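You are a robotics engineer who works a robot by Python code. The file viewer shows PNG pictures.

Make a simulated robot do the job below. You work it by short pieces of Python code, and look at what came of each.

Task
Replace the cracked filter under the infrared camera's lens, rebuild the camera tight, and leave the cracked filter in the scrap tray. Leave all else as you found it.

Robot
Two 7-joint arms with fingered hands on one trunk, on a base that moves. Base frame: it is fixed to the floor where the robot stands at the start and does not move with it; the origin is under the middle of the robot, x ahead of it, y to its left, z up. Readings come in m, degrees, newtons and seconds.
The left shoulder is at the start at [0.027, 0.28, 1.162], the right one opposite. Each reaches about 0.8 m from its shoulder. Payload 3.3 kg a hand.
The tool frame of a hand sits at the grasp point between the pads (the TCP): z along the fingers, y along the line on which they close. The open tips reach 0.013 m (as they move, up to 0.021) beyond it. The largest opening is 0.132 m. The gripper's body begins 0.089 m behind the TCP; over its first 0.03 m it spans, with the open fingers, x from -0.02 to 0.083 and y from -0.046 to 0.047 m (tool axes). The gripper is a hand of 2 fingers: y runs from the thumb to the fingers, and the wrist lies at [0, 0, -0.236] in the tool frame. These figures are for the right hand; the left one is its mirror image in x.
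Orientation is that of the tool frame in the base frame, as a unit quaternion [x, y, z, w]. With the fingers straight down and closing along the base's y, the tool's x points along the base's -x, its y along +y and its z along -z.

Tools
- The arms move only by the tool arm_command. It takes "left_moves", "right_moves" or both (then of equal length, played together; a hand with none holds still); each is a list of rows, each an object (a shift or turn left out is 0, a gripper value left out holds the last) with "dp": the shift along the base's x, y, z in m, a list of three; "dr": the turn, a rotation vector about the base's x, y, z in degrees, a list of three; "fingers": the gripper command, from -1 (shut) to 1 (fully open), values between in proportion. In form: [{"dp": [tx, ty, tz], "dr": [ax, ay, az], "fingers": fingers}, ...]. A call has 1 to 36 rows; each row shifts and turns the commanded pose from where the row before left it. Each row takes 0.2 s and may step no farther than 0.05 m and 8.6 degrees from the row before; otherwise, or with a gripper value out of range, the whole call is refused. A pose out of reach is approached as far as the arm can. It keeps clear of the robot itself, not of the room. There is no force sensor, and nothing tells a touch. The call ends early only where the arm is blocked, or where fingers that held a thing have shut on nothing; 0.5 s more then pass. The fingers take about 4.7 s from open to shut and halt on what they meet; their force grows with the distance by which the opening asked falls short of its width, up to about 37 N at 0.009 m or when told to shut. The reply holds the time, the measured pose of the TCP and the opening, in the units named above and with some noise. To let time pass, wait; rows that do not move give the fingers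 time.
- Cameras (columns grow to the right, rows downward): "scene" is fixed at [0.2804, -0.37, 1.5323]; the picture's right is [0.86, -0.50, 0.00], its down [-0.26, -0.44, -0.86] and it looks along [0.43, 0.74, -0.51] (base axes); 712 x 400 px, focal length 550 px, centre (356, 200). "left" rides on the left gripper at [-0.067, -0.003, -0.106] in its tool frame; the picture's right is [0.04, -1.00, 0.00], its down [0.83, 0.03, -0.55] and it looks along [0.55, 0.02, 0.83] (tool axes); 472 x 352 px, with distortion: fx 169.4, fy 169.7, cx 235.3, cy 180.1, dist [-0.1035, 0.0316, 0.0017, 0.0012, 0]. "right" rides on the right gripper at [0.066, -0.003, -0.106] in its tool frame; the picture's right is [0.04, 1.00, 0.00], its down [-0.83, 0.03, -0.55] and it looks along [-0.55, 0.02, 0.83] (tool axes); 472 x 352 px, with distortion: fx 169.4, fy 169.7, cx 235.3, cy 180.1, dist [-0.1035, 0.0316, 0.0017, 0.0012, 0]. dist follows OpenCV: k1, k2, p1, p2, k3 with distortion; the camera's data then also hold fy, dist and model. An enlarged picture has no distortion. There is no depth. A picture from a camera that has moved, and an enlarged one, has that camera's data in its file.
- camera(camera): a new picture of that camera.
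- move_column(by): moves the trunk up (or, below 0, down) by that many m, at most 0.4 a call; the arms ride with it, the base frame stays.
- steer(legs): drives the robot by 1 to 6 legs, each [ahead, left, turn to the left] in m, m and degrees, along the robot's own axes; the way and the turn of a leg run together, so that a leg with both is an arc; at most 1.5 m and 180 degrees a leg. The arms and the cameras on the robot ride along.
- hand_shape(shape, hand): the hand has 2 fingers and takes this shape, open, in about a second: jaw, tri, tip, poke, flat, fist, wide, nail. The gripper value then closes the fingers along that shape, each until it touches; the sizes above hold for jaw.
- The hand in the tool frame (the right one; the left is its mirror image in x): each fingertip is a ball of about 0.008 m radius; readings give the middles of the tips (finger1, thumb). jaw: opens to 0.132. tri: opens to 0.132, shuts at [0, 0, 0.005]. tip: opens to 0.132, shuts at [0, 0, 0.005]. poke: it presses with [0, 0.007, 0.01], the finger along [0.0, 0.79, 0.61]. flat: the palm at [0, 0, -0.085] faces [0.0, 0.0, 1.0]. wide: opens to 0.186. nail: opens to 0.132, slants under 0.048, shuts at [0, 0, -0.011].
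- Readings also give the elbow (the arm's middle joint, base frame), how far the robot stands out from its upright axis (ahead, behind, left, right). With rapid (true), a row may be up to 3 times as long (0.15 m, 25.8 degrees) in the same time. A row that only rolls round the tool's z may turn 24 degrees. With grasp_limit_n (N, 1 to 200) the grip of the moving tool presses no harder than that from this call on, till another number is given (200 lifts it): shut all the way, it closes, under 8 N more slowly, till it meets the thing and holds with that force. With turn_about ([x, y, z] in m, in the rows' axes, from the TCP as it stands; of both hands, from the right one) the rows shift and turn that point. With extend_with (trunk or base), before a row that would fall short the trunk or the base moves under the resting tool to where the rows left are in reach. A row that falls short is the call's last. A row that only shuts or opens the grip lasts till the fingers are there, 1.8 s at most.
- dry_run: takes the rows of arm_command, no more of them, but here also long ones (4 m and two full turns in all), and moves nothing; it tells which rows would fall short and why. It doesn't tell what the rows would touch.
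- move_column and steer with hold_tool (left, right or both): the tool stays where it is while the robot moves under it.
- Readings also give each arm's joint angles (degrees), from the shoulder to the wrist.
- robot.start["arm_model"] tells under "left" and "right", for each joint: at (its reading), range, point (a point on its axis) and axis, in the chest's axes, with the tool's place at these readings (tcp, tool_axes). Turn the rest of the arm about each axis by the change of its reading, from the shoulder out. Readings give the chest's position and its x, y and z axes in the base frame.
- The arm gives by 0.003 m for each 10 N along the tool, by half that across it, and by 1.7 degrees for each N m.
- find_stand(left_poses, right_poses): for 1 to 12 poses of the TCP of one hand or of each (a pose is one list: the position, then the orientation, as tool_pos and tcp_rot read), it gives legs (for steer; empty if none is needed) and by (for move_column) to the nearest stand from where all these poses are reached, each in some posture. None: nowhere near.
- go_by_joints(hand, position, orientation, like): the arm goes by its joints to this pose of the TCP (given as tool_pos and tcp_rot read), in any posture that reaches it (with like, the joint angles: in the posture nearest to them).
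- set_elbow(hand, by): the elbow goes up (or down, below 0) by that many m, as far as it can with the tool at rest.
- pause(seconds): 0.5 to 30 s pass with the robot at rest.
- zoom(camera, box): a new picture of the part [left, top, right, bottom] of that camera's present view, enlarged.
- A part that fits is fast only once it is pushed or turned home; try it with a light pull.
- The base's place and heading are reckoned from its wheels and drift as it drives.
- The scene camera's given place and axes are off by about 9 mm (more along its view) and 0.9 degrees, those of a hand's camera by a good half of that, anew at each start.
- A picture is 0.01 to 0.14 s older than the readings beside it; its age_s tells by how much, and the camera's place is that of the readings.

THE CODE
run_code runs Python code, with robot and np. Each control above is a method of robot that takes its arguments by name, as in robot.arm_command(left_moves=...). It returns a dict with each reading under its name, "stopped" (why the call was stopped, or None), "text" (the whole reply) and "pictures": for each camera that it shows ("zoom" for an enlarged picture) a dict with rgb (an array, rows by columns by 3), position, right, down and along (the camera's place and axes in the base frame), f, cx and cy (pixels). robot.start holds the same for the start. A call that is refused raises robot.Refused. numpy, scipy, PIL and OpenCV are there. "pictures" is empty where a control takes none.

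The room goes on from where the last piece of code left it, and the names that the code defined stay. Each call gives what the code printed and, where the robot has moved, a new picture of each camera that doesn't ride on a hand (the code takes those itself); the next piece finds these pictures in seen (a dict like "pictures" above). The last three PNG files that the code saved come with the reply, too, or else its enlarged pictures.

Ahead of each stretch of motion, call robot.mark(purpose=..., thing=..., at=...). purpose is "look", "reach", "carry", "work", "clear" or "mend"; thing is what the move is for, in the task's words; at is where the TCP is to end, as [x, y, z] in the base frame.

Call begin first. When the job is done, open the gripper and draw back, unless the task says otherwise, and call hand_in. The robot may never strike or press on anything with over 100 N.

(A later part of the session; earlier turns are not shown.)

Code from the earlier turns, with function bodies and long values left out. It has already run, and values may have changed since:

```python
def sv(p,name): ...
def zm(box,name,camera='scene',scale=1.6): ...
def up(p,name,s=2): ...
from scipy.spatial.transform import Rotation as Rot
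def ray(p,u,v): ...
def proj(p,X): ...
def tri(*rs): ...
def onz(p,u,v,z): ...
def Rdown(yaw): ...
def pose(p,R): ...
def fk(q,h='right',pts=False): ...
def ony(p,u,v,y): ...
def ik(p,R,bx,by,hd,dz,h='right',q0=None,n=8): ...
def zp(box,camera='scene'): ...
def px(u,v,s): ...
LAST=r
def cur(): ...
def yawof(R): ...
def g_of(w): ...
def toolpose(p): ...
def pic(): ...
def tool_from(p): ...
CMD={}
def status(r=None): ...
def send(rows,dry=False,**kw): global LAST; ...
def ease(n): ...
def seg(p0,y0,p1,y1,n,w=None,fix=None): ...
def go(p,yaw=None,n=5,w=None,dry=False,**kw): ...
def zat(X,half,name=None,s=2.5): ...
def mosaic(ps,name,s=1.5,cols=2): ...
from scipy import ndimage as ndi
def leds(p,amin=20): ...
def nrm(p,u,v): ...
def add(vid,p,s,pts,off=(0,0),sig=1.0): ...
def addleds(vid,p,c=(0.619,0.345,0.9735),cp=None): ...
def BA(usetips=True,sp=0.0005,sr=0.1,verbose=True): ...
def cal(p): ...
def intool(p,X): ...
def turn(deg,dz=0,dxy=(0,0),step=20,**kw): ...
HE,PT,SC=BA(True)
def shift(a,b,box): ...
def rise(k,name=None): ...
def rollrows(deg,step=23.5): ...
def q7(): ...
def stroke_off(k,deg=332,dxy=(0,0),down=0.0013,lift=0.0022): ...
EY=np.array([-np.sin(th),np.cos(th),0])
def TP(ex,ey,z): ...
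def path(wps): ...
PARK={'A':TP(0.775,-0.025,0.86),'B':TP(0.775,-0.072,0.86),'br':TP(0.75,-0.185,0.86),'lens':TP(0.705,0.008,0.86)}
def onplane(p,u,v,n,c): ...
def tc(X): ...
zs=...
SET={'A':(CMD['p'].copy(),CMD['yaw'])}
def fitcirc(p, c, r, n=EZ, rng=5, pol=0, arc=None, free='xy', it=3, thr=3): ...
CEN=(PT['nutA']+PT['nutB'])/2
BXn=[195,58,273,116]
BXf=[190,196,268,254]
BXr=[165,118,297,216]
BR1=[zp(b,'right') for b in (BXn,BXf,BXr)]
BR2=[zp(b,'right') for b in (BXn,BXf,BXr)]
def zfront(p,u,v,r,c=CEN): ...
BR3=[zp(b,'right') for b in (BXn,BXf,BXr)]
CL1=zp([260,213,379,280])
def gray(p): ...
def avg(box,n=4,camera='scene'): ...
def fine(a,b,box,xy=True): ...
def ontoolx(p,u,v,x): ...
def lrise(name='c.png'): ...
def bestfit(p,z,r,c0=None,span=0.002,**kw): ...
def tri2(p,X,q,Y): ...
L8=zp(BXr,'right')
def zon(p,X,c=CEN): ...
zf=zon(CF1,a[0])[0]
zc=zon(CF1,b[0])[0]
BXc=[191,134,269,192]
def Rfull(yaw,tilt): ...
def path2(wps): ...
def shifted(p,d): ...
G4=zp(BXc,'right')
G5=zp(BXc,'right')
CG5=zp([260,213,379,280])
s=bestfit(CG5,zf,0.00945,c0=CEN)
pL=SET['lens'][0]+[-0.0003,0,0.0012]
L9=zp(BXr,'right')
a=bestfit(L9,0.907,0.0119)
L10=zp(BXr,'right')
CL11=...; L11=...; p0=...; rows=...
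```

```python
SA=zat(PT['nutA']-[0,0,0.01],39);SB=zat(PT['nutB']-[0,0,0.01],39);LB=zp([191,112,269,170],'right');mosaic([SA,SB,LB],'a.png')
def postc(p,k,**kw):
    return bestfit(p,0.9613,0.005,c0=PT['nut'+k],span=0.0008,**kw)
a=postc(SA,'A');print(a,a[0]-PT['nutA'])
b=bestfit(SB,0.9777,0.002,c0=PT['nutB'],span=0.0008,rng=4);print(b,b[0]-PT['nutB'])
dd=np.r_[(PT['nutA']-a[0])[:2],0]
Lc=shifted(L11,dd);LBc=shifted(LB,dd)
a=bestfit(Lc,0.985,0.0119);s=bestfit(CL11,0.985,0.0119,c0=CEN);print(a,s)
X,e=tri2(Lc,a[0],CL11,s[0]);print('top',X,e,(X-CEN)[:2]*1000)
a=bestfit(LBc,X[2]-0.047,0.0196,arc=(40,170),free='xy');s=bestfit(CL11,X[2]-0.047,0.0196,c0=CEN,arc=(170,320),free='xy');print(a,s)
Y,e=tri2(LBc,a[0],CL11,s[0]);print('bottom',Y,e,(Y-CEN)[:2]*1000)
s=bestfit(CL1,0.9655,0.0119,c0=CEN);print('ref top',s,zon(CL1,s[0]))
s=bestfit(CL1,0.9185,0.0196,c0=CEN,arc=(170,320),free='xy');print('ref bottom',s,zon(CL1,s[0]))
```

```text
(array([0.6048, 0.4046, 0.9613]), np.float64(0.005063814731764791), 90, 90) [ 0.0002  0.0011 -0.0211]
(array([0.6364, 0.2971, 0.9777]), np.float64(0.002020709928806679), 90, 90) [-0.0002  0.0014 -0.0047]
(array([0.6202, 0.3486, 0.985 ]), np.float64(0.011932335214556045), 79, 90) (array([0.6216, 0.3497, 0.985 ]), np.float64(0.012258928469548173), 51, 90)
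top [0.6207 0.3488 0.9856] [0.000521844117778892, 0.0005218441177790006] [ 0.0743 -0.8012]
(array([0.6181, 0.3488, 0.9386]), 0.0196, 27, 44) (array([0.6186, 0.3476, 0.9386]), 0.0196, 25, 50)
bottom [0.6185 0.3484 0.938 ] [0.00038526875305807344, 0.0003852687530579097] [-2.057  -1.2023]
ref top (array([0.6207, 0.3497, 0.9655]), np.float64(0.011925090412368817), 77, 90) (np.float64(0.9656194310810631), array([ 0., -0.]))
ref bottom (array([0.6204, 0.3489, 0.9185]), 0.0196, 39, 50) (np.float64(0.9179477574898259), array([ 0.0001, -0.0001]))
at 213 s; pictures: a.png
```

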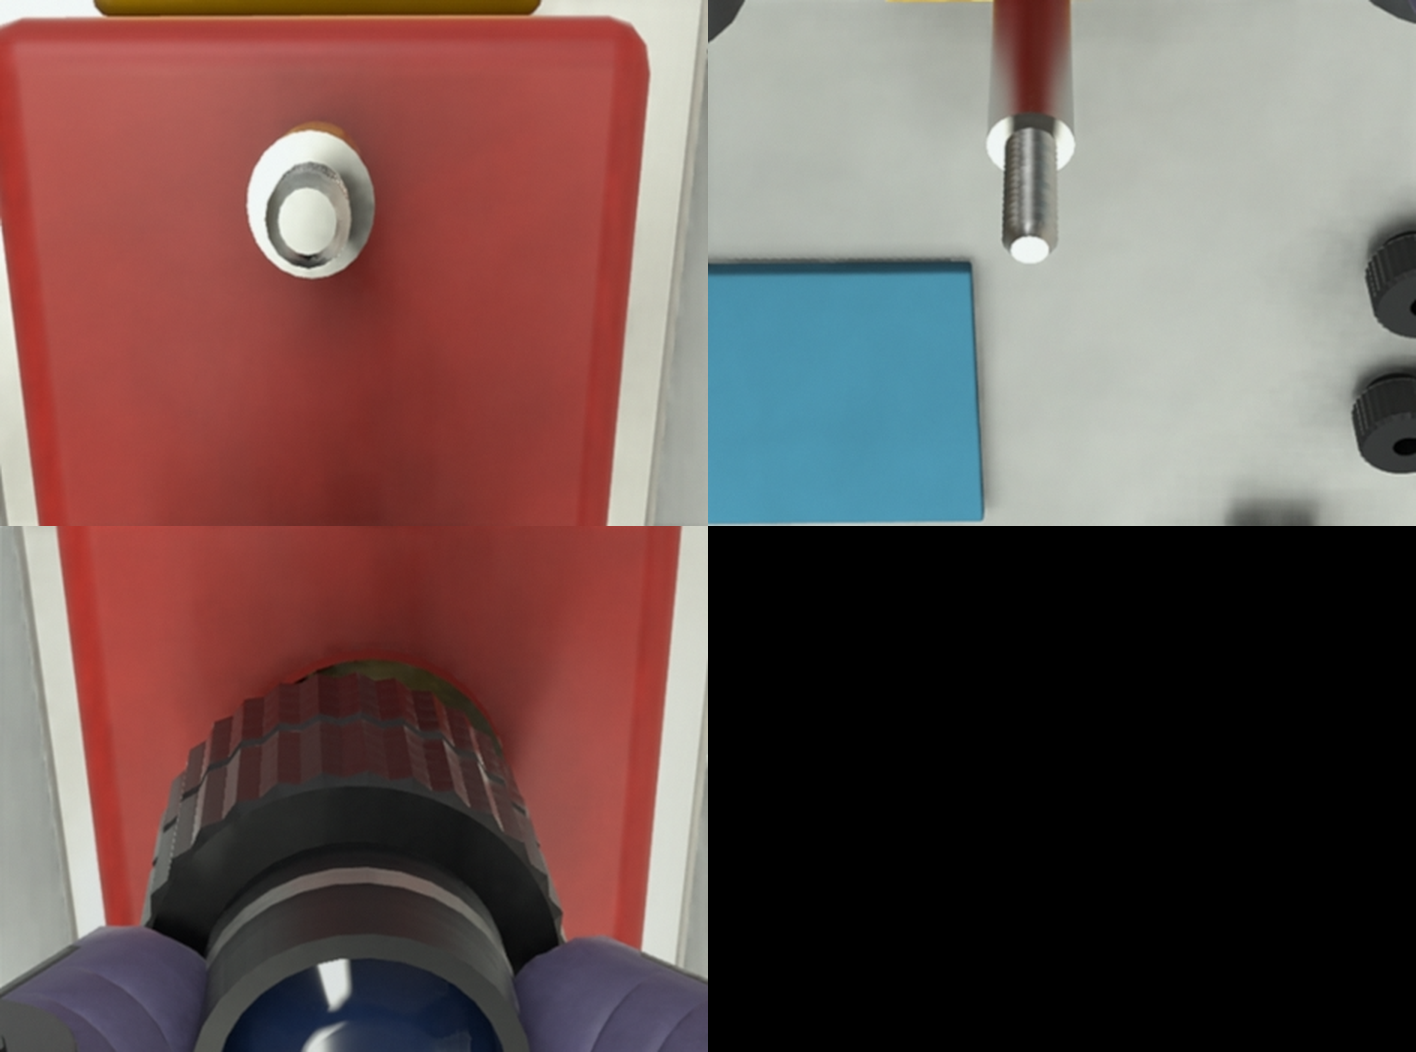

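```python
TILT=np.array([0.3,-2.5,0])
send([{'dp':[float(x) for x in np.array([0.0002,0.0006,-0.013])*f],'dr':[float(x) for x in TILT*g]} for f,g in ((0.2,0.5),(0.35,0.5),(0.3,0),(0.15,0))]+[{}]);status()
def lensnow(ztop):
    global L11,CL11
    SA=zat(PT['nutA']-[0,0,0.01],39);LB=zp([191,112,269,170],'right');L11=zp(BXr,'right');CL11=zp([260,213,379,280])
    a=postc(SA,'A');dd=np.r_[(PT['nutA']-a[0])[:2],0];print('reg',dd,a[2])
    Lc=shifted(L11,dd);LBc=shifted(LB,dd)
    a=bestfit(Lc,ztop,0.0119);s=bestfit(CL11,ztop,0.0119,c0=CEN,span=0.001)
    X,e=tri2(Lc,a[0],CL11,s[0]);print('top',X,e[0],(X-CEN)[:2]*1000,a[2],s[2])
    a=bestfit(LBc,X[2]-0.0476,0.0196,arc=(40,170),free='xy');s=bestfit(CL11,X[2]-0.0476,0.0196,c0=CEN,arc=(170,320),free='xy')
    Y,e=tri2(LBc,a[0],CL11,s[0]);print('bottom',Y,e[0],(Y-CEN)[:2]*1000,a[2],s[2])
    mosaic([L11,LB],'a.png');up(CL11,'c.png');return X,Y
X,Y=lensnow(0.9726)
```

```text
t 213.6 stop None 
 cmd [0.6216 0.3505 0.968 ] 284.0 read [0.6212 0.35   0.968 ] cam [0.6219 0.3492 0.9684] yaw -75.94 tilt [2.45 0.34] 
 w 0.0225 [[0.0001, 0.0202, 0.006], [-0.0001, -0.0193, 0.005]] q [132.6, 7.9, -116.2, 109.5, -58.7, 29.0, -165.9] chest [0.2631, 0.3533, 1.1621]
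reg [-0.0004  0.0001  0.    ] 90
top [0.6212 0.3491 0.9728] 9.42760305345053e-05 [ 0.5853 -0.4835] 89 74
bottom [0.6206 0.3493 0.9247] 0.0003046115942151472 [-0.0259 -0.2988] 25 20
at 214 s; pictures: scene, a.png, c.png
```

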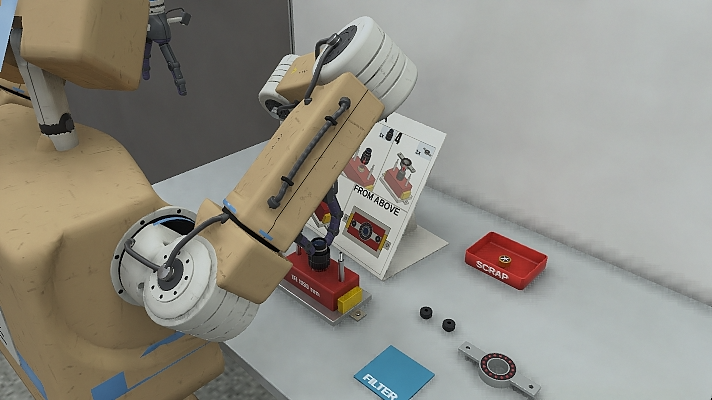

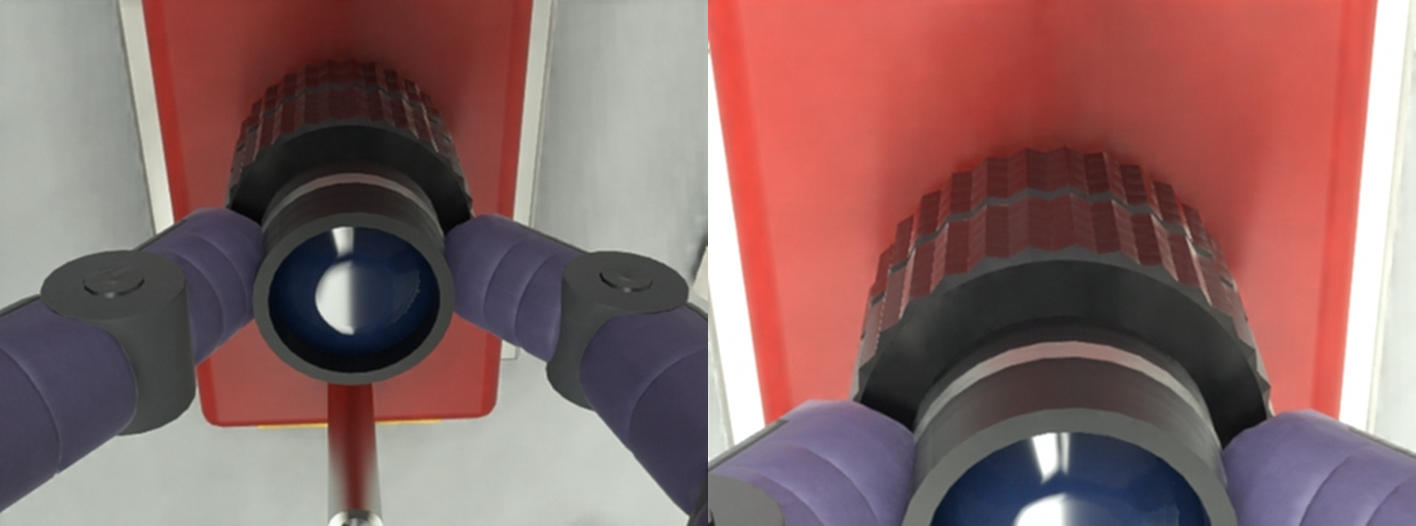

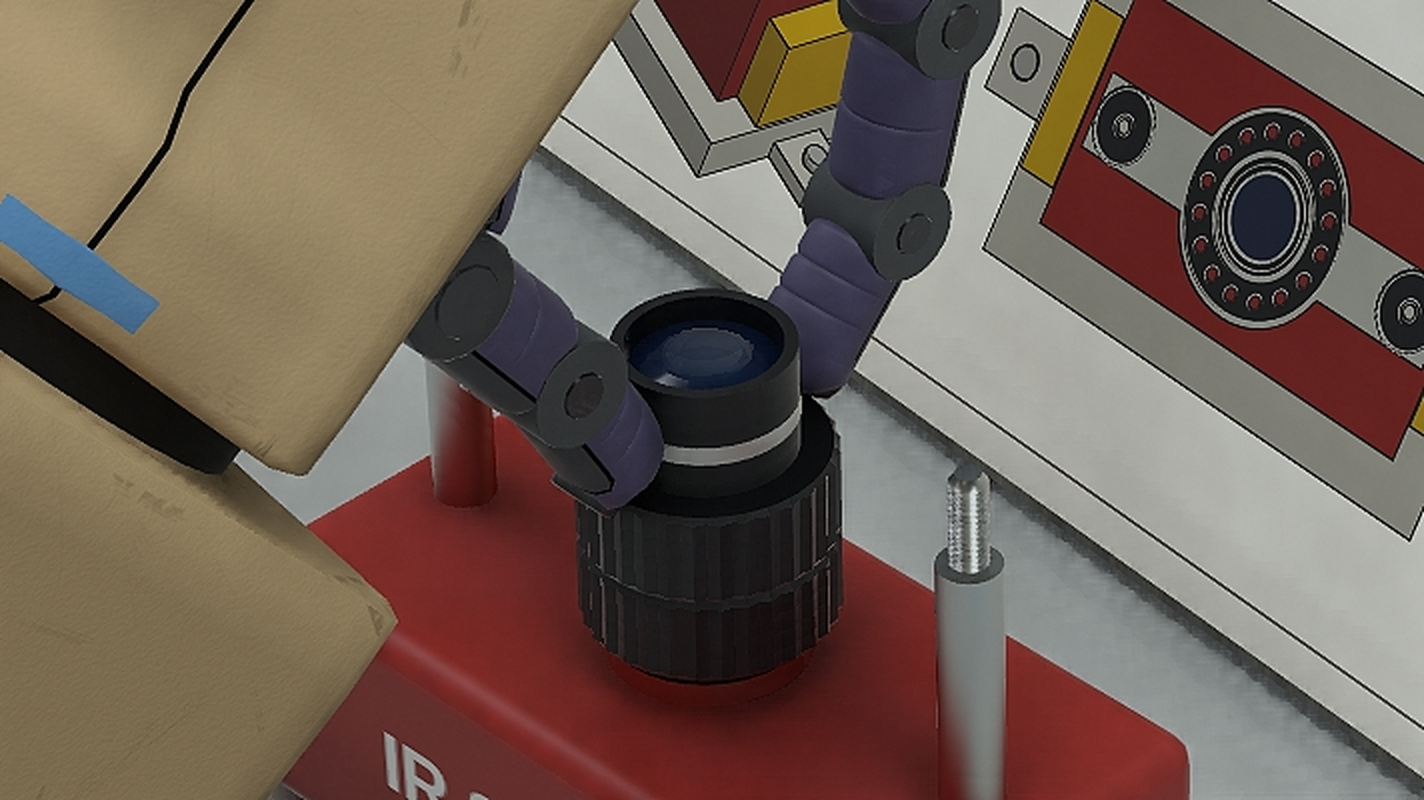

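```python
send([{'dp':[float(x) for x in np.array([-0.0004,0.0003,-0.0065])*f],'dr':[float(x) for x in -TILT*g]} for f,g in ((0.3,0.1),(0.3,0.1),(0.25,0),(0.15,0))]);TILT=TILT*0.8;status()
X,Y=lensnow(0.968);lrise()
```

```text
t 214.6 stop None 
 cmd [0.6212 0.3508 0.9615] 284.0 read [0.6216 0.3499 0.9641] cam [0.6207 0.3502 0.9642] yaw -76.01 tilt [1.84 0.22] 
 w 0.0225 [[-0.0003, 0.0183, 0.0051], [0.0005, -0.0195, 0.004]] q [131.7, 7.6, -116.5, 108.9, -58.5, 28.8, -166.3] chest [0.2628, 0.353, 1.1622]
reg [ 0.0009 -0.0005  0.    ] 89
top [0.6205 0.3492 0.9683] 4.122817112211643e-05 [-0.1163 -0.3876] 90 70
bottom [0.6206 0.3495 0.9205] 0.0001475771914625459 [ 0.0681 -0.1008] 25 21
lens rise mm 2.46 du -0.75 match 0.95
at 215 s; pictures: scene, a.png, c.png
```

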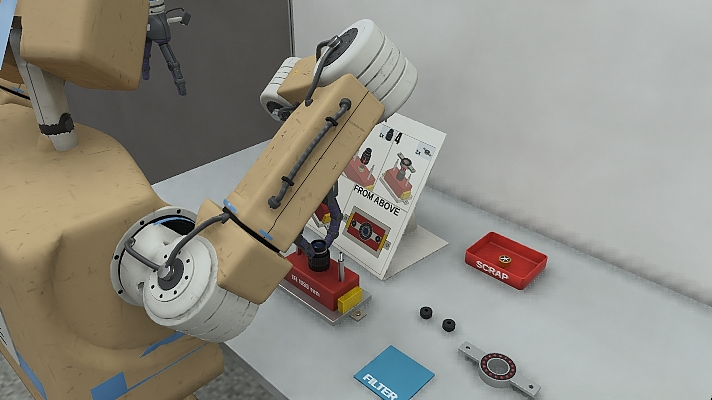

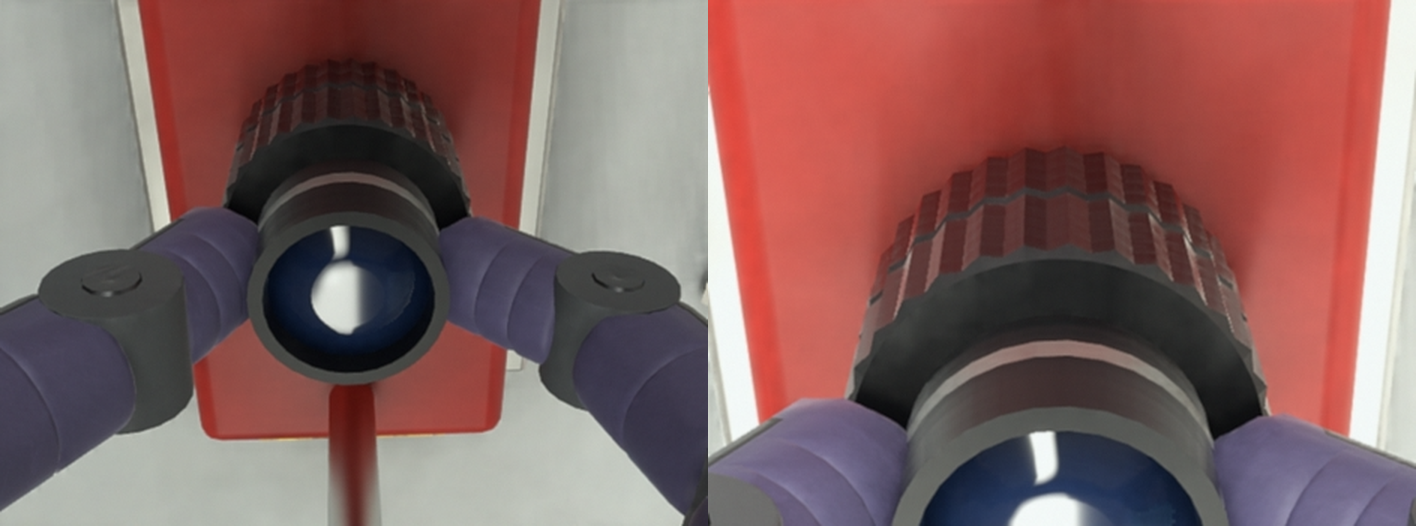

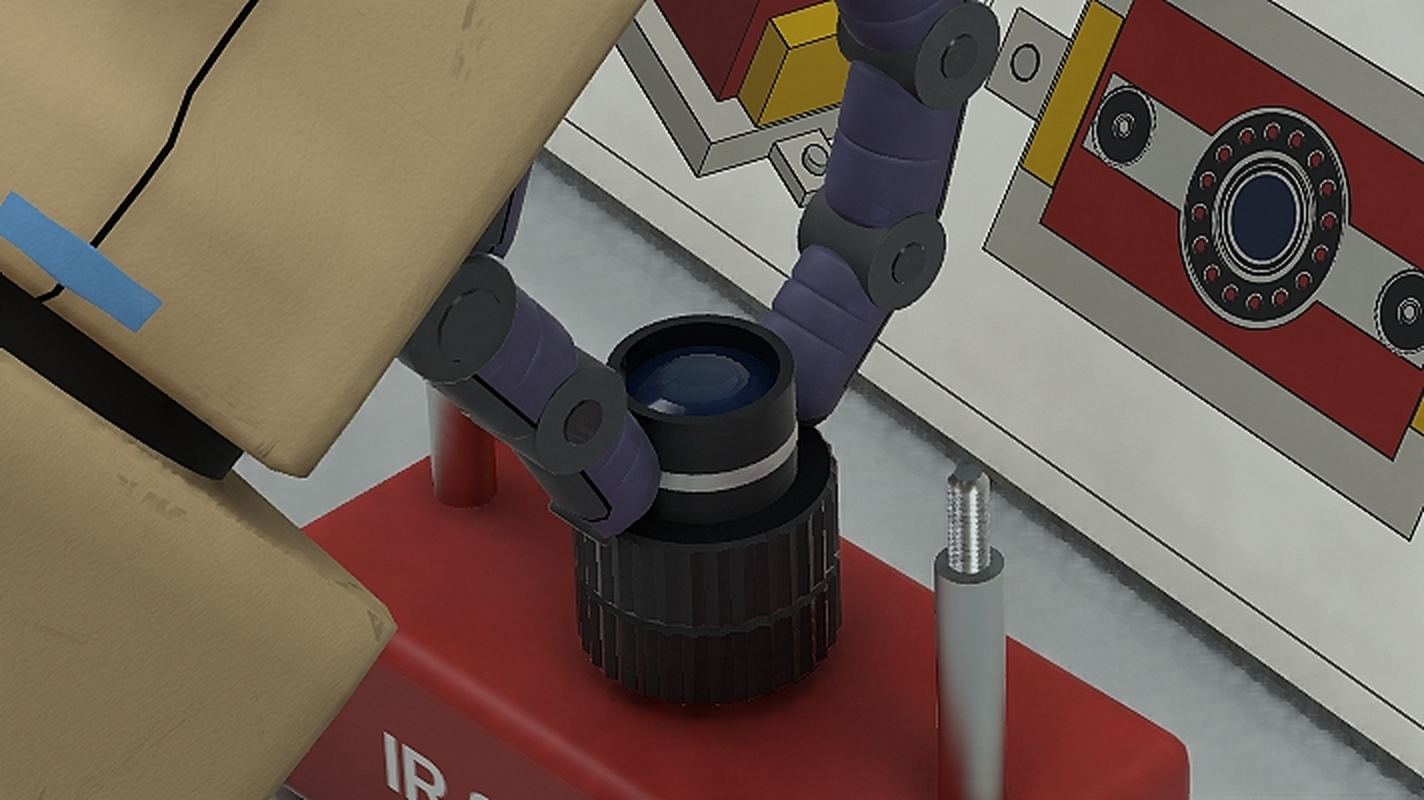

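```python
robot.mark(purpose='work',thing='lens',at=[0.6213,0.35,0.962])
Rs=[Rot.from_rotvec(np.radians(TILT)*(1-i/4))*Rdown(284-8*i) for i in range(5)]
rows=[{'dr':[float(x) for x in np.degrees((Rs[i+1]*Rs[i].inv()).as_rotvec())],'dp':[0.00003,-0.00018,0]} for i in range(4)]
send(rows+rollrows(-298));status();ON={'L':330.}
La=zp(BXr,'right');Ca=zp([260,213,379,280]);print('bottom edge',fine(CL1,Ca,(335,345,390,364)))
send([{'fingers':g_of(0.039)},{'dr':[0,0,8],'dp':[0,0,0.002]}]+rollrows(322));status();h=lrise();print('expected',2.46-ON['L']/360*0.8)
Lb=zp(BXr,'right');mosaic([La,Lb],'a.png');a=bestfit(Lb,0.9656+h/1000,0.0119);print(a,intool(Lb,a[0]))
```

```text
t 218.4 stop None 
 cmd [0.6213 0.3501 0.9615] -46.0 read [0.6213 0.3504 0.9636] cam [0.6212 0.3509 0.963 ] yaw -45.59 tilt [ 0.24 -0.15] 
 w 0.023 [[0.0004, 0.0171, 0.0054], [0.0005, -0.0195, 0.004]] q [122.7, 10.2, -105.0, 105.2, -73.1, 26.3, 157.8] chest [0.2632, 0.3534, 1.1617]
bottom edge (array([-4.93,  0.39]), 2.7)
t 222.7 stop None 
 cmd [0.6213 0.3501 0.9635] 284.0 read [0.6197 0.3491 0.9653] cam [0.6194 0.3493 0.965 ] yaw -75.78 tilt [-0.12 -0.26] 
 w 0.0394 [[-0.0004, 0.0281, 0.0055], [-0.0004, -0.0285, 0.0045]] q [141.3, 2.0, -131.2, 109.3, -38.8, 35.3, -161.7] chest [0.2626, 0.3534, 1.1617]
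lens rise mm 1.73 du -0.5 match 0.96
expected 1.7266666666666666
(array([0.6202, 0.3492, 0.9673]), np.float64(0.012012101080338705), 89, 90) [-0.0003  0.0008 -0.0023]
at 223 s; pictures: scene, c.png, a.png
```

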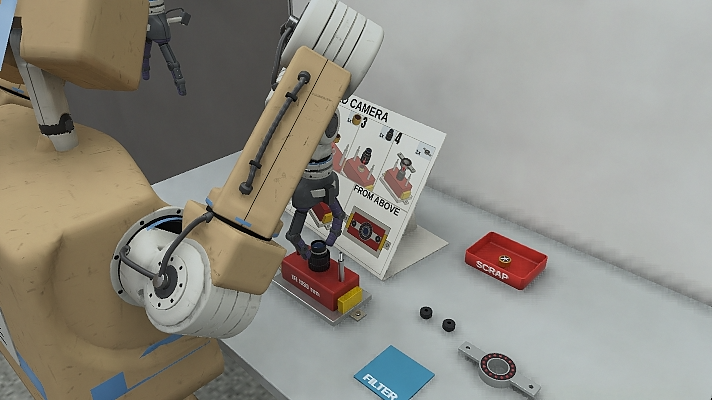

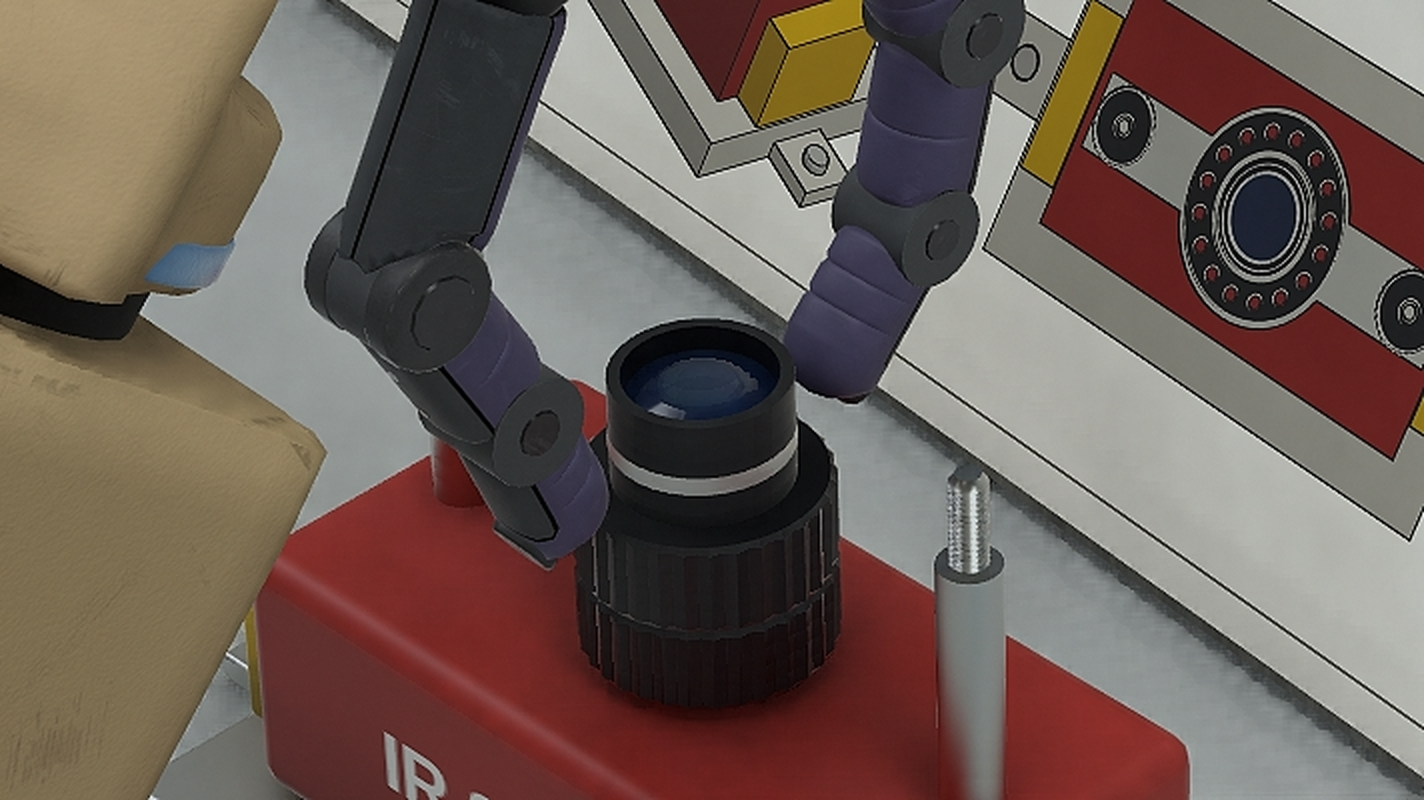

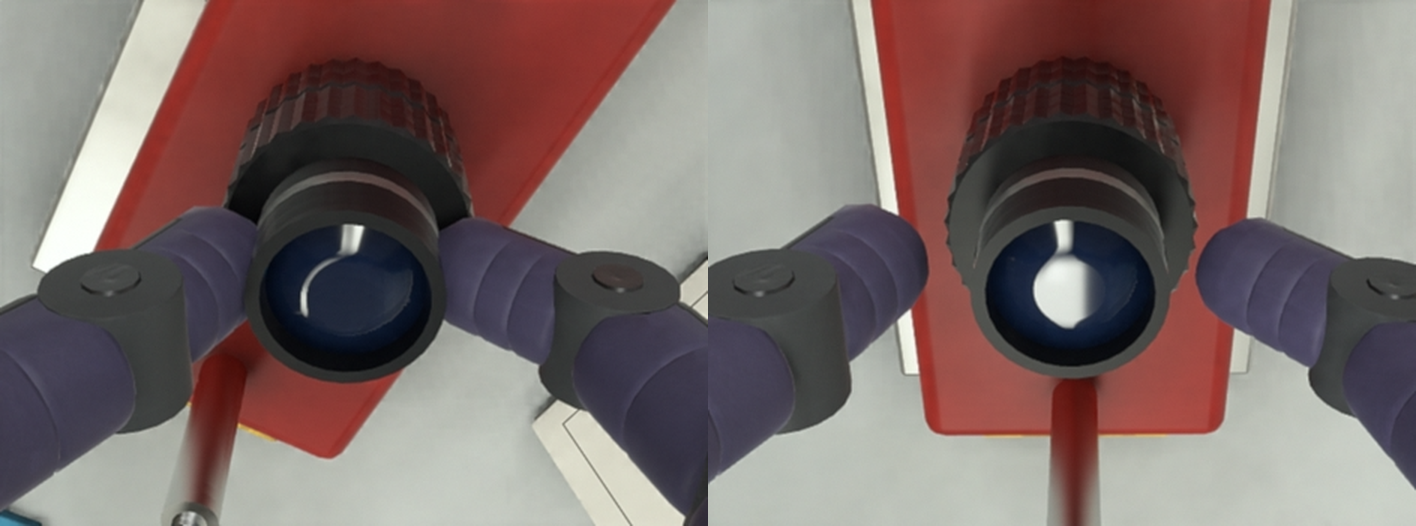

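```python
for i in range(2):
    back=330 if i==0 else 282
    send([{'fingers':-1},{'dr':[0,0,-8],'dp':[0.0002 if i==0 else 0,0,-0.0007]}]+rollrows(-322)+[{'fingers':g_of(0.039)}]+rollrows(back),grasp_limit_n=20);ON['L']+=330;status();h=lrise();ex=2.46-ON['L']/360*0.8;print('expected',ex)
    if abs(h-ex)>0.2: break
Lb=zp(BXr,'right');mosaic([Lb],'a.png',2,1);a=bestfit(Lb,0.9656+h/1000,0.0119);print(a,intool(Lb,a[0]))
```

```text
t 231.0 stop None 
 cmd [0.6215 0.3501 0.9628] 284.0 read [0.6218 0.3494 0.9633] cam [0.6206 0.3491 0.9626] yaw -75.53 tilt [ 0.11 -0.37] 
 w 0.0406 [[0.0006, 0.0267, 0.0053], [-0.0002, -0.028, 0.0042]] q [142.0, 1.1, -132.8, 109.1, -36.7, 35.6, -161.5] chest [0.2609, 0.3541, 1.1619]
lens rise mm 1.00 du -0.5 match 0.97
expected 0.9933333333333332
t 238.7 stop None 
 cmd [0.6215 0.3501 0.9621] 236.0 read [0.6203 0.3504 0.9621] cam [0.6212 0.3512 0.9613] yaw -123.58 tilt [-0.07 -0.06] 
 w 0.0397 [[-0.0003, 0.0282, 0.006], [-0.0002, -0.028, 0.0042]] q [139.3, 3.0, -129.3, 108.7, -41.8, 34.4, -115.3] chest [0.2621, 0.3533, 1.1617]
lens rise mm 0.27 du -0.25 match 0.97
expected 0.2599999999999998
(array([0.62  , 0.3511, 0.9659]), np.float64(0.011944523162366974), 89, 90) [-0.0008 -0.001  -0.0046]
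at 239 s; pictures: scene, c.png, a.png
```

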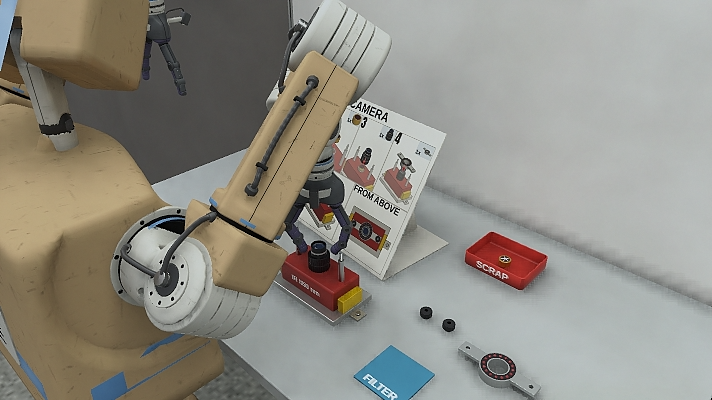

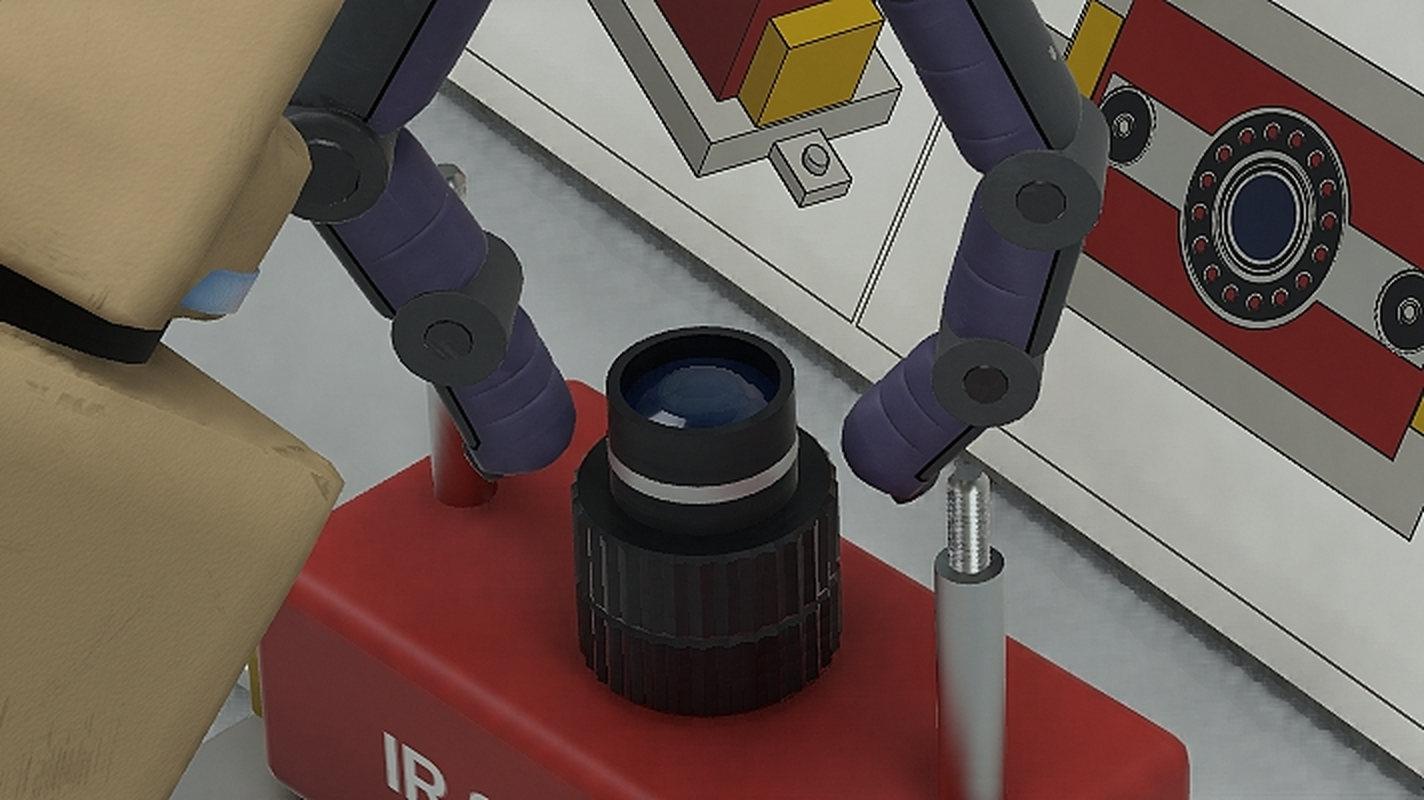

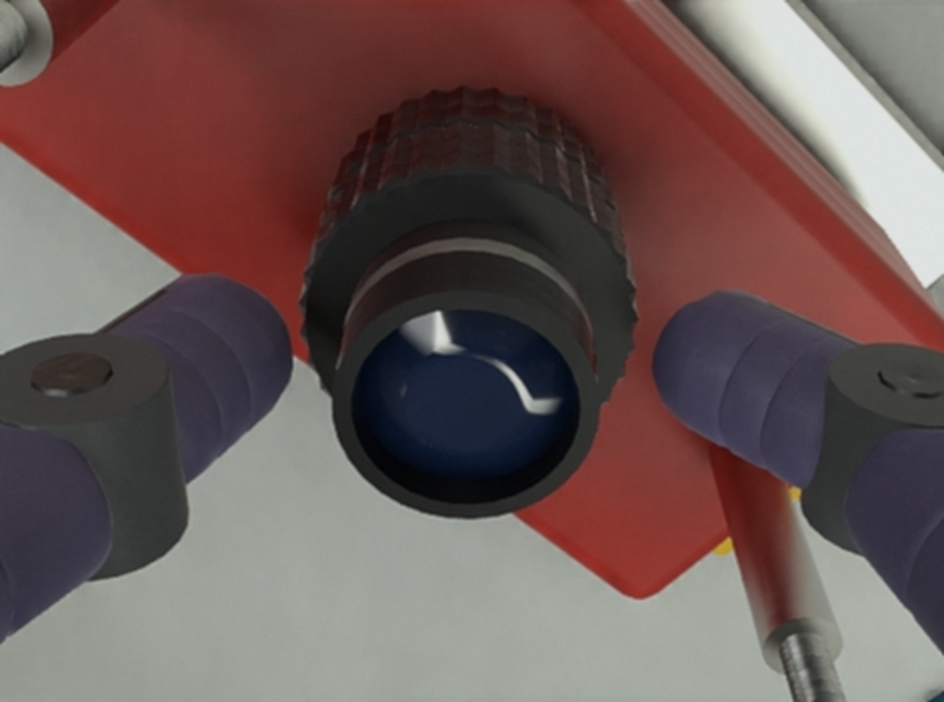

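```python
BXk=[191,112,269,170]
def phase(p,c,r,N=None,half=55):
    pc=cal(p);t,R=tool_from(p);x=R.as_matrix()[:,0];a0=np.arctan2(x[1],x[0]);a=np.radians(np.arange(-half,half,0.25))
    g=p['rgb'].astype(float)[...,0];I=0
    for rr in (r-0.0002,r,r+0.0002):
        q=proj(pc,c+rr*np.stack([np.cos(a+a0),np.sin(a+a0),0*a],1));I=I+ndi.map_coordinates(g,[q[:,1],q[:,0]],order=1)
    I=(I-ndi.gaussian_filter1d(I,25))*np.hanning(len(a))
    Ns=[N] if N else range(20,50);F={n:np.sum(I*np.exp(-1j*n*a)) for n in Ns};n=max(F,key=lambda k:abs(F[k]))
    return n,round(float(-np.degrees(np.angle(F[n]))/n),2),round(abs(F[n])/len(a),1)
KN=[]
def lensphase(N=None):
    p=zp(BXr,'right');k=zp(BXk,'right');a=bestfit(p,0.9657,0.0119);KN.append(k);return phase(k,np.r_[a[0][:2],0.9183],0.0196,N)
send([{'dp':[-0.0003,0,0.0006],'fingers':-1},{'fingers':-1},{},{}]+rollrows(-70),grasp_limit_n=30);status();print(lensphase())
send(rollrows(-55,14));status();print(lensphase())
send(rollrows(-4.5,14));status();print(lensphase());lrise()
mosaic(KN,'a.png')
```

```text
t 241.5 stop None 
 cmd [0.6212 0.3501 0.9627] 166.0 read [0.6197 0.3486 0.9625] cam [0.621  0.347  0.9616] yaw 165.75 tilt [ 0.04 -0.57] 
 w 0.022 [[0.0001, 0.0201, 0.0057], [0.0003, -0.0194, 0.0039]] q [133.9, 6.2, -120.8, 108.0, -53.6, 32.1, -47.8] chest [0.2638, 0.3538, 1.162]
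(33, -1.03, np.float64(9.8))
t 242.7 stop None 
 cmd [0.6212 0.3501 0.9627] 111.0 read [0.6183 0.3514 0.9614] cam [0.6177 0.3514 0.9626] yaw 111.60 tilt [-0.42  0.06] 
 w 0.0217 [[-0.0005, 0.017, 0.0047], [0.0001, -0.0182, 0.0039]] q [129.5, 8.3, -114.8, 106.9, -60.8, 30.2, 4.0] chest [0.2616, 0.3551, 1.1625]
(26, 3.19, np.float64(4.8))
t 243.3 stop None 
 cmd [0.6212 0.3501 0.9627] 106.5 read [0.6194 0.3532 0.9609] cam [0.6178 0.3524 0.9602] yaw 107.70 tilt [-0.15  0.06] 
 w 0.0216 [[-0.0005, 0.017, 0.0047], [0.0001, -0.0182, 0.0039]] q [129.1, 8.3, -114.3, 106.8, -61.5, 29.9, 7.8] chest [0.2613, 0.3554, 1.1625]
(34, 1.76, np.float64(5.2))
lens rise mm -0.00 du -0.25 match 0.91
at 243 s; pictures: scene, c.png, a.png
```

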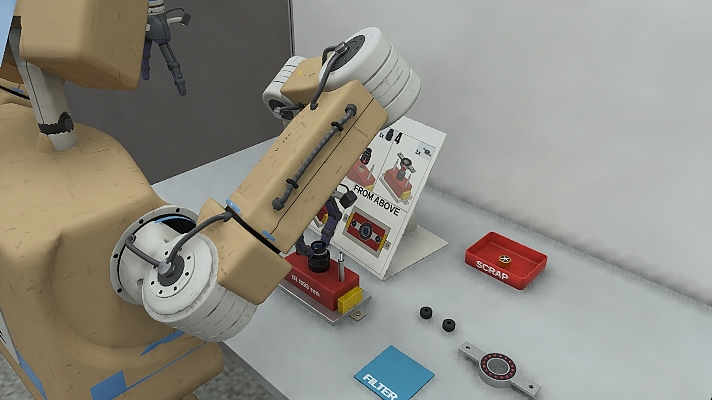

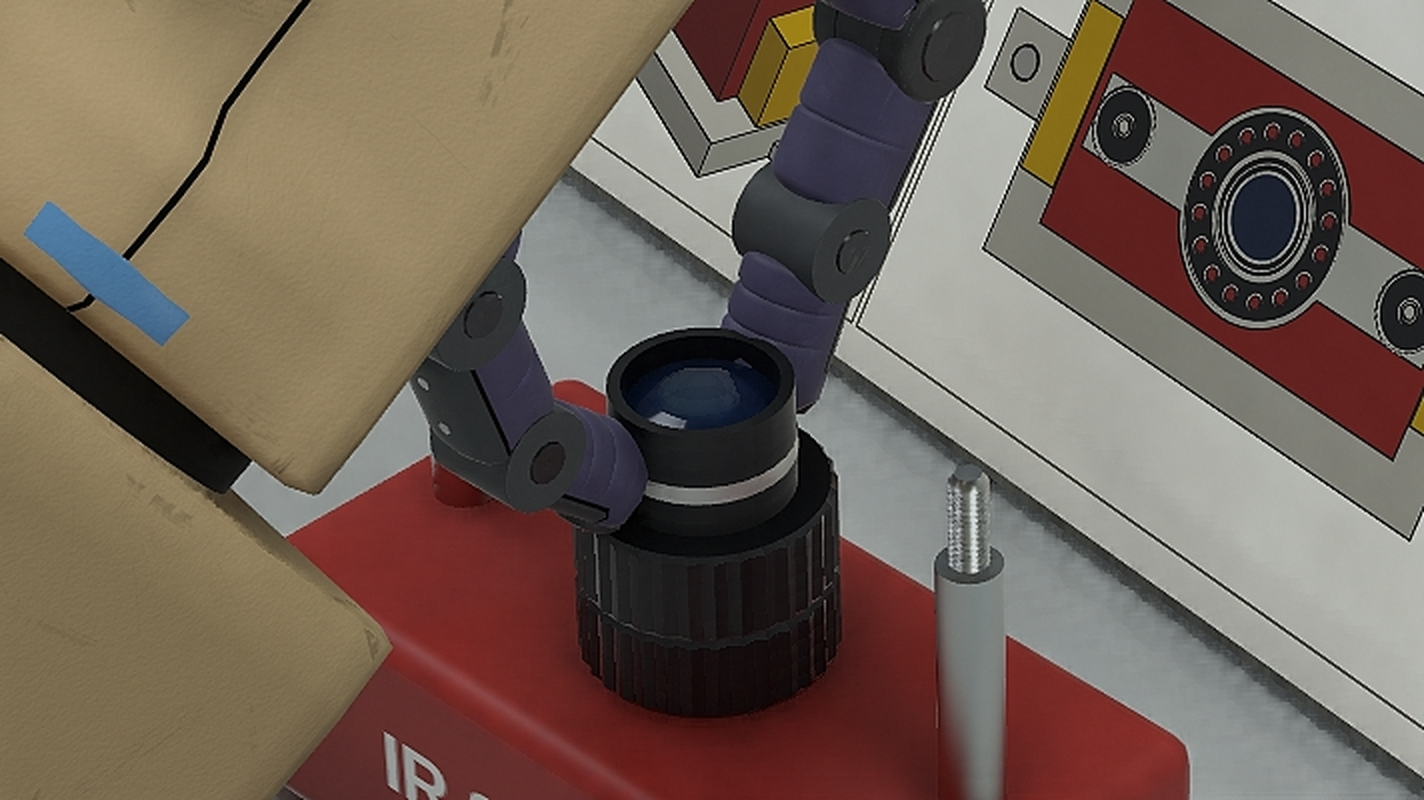

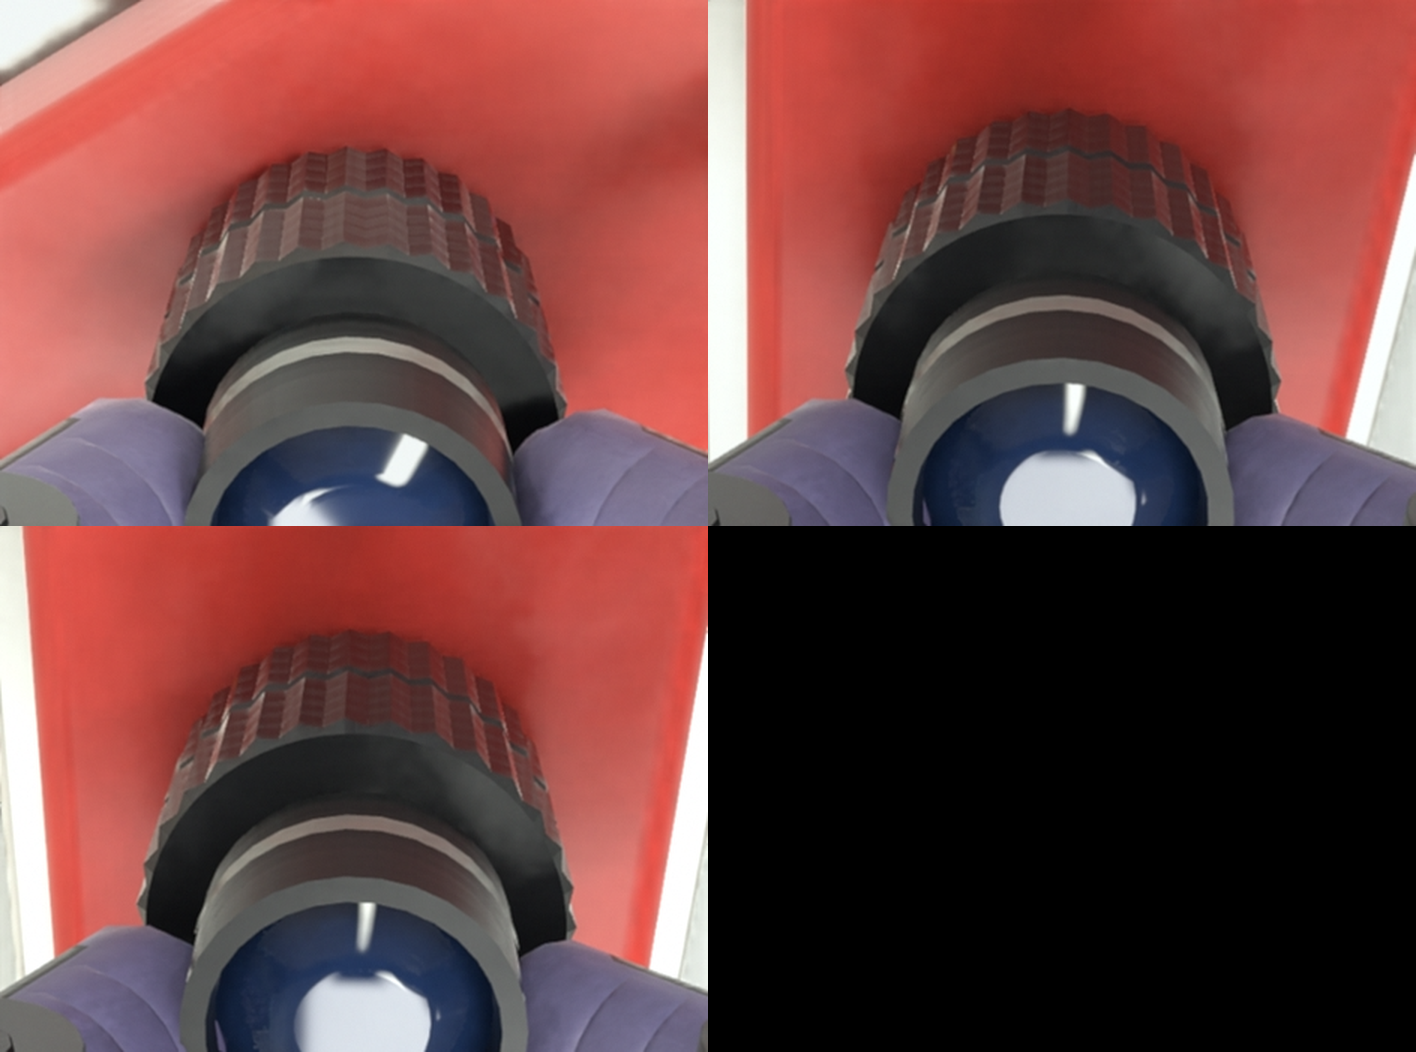

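```python
def bridgepose(P,z):
    t,R=tool_from(P[2]);x=R.as_matrix()[:,0]
    for it in range(2):
        c=bestfit(P[2],z,0.0271,rng=7) or bestfit(P[2],z-0.002,0.0271,rng=7);h=cal(P[2])['position'][2]-c[0][2];z=c[0][2]+h*(1-0.02705/c[1])
    c=bestfit(P[2],z,0.0271,rng=7)
    n=bestfit(P[0],z,0.0038,c0=c[0]+x*0.0562,span=0.001);f=bestfit(P[1],z,0.0038,c0=c[0]-x*0.0562,span=0.001)
    v=intool(P[2],n[0])-intool(P[2],f[0])
    print('ring',c[0],c[2],'tool',intool(P[2],c[0])*1000,'near',intool(P[2],n[0])*1000,n[2],'far',intool(P[2],f[0])*1000,f[2],'yaw in hand %.2f'%(-np.degrees(np.arctan2(v[1],v[0]))))
    return c[0],n[0],f[0]
bridgepose(BR1,0.992);bridgepose(BR2,0.877);c,n,f=bridgepose(BR3,0.875)
BS2=zs(PARK['br']+[0,0,0.016]);s=bestfit(BS2,0.875,0.0271,c0=c);print(s,tri2(BR3[2],c,BS2,s[0]))
sn=bestfit(BS2,0.875,0.0038,c0=s[0]-EY*0.0562,span=0.001);sf=bestfit(BS2,0.875,0.0038,c0=s[0]+EY*0.0562,span=0.001);v=sf[0]-sn[0];print('scene yaw',np.degrees(np.arctan2(v[1],v[0])),np.linalg.norm(v),sn[2],sf[2])
v=PT['nutA']-PT['nutB'];print('studs yaw',np.degrees(np.arctan2(v[1],v[0])))
robot.mark(purpose='clear',thing='lens',at=[float(x) for x in CMD['p']])
send([{'fingers':g_of(0.042)}]);lrise()
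pR=SET['br'][0]+[0.0,-0.0004,-0.002];p0=CMD['p'].copy()
robot.mark(purpose='reach',thing='LED ring bridge',at=[float(x) for x in pR])
rows=path([(2,p0+[0,0,0.042],106.5,0.076),(3,np.r_[(p0*0.75+pR*0.25)[:2],1.012],106.3),(5,np.r_[(p0*0.15+pR*0.85)[:2],0.955],106),(3,pR+[0,0,0.032],105.8),(5,pR,105.8)])
send(rows);status()
BR4=[zp(b,'right') for b in (BXn,BXf,BXr)];mosaic(BR1+BR4,'a.png',1,3);c,n,f=bridgepose(BR4,0.875)
```

```text
ring [0.6222 0.3505 0.9942] 90 tool [-0.9138 -0.2887 -1.8893] near [55.3334 -0.0456 -1.7968] 81 far [-56.6135  -0.4364  -1.9807] 82 yaw in hand -0.20
ring [0.7707 0.0352 0.8777] 90 tool [-0.9634 -0.3003 -1.8048] near [54.9082  0.0514 -1.6565] 89 far [-56.5411  -0.4281  -1.9515] 80 yaw in hand -0.25
ring [0.7708 0.0355 0.8756] 90 tool [-1.3284 -0.5137  0.6978] near [54.5269  0.4662  0.8366] 85 far [-56.9288  -1.2684   0.5603] 81 yaw in hand -0.89
(array([0.772 , 0.0364, 0.875 ]), np.float64(0.027174789349217), 90, 90) (array([0.7709, 0.0353, 0.8763]), [0.00018703983332750746, 0.00018703983332747545])
scene yaw 106.04160341086309 0.11221866814387661 90 89
studs yaw 106.57012214295622
lens rise mm -0.00 du 0.0 match 0.99
Traceback (most recent call last):
  File "code66", line 18, in <module>
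    rows=path([(2,p0+[0,0,0.042],106.5,0.076),(3,np.r_[(p0*0.75+pR*0.25)[:2],1.012],106.3),(5,np.r_[(p0*0.15+pR*0.85)[:2],0.955],106),(3,pR+[0,0,0.032],105.8),(5,pR,105.8)])
  File "code24", line 14, in path
    assert max(np.linalg.norm(r['dp']) for r in rows)<0.05 and max(abs(r['dr'][2]) for r in rows)<8.6
           ^^^^^^^^^^^^^^^^^^^^^^^^^^^^^^^^^^^^^^^^^^^^^^^^^^^^^^^^^^^^^^^^^^^^^^^^^^^^^^^^^^^^^^^^^^
AssertionError
at 244 s; pictures: scene, c.png
```

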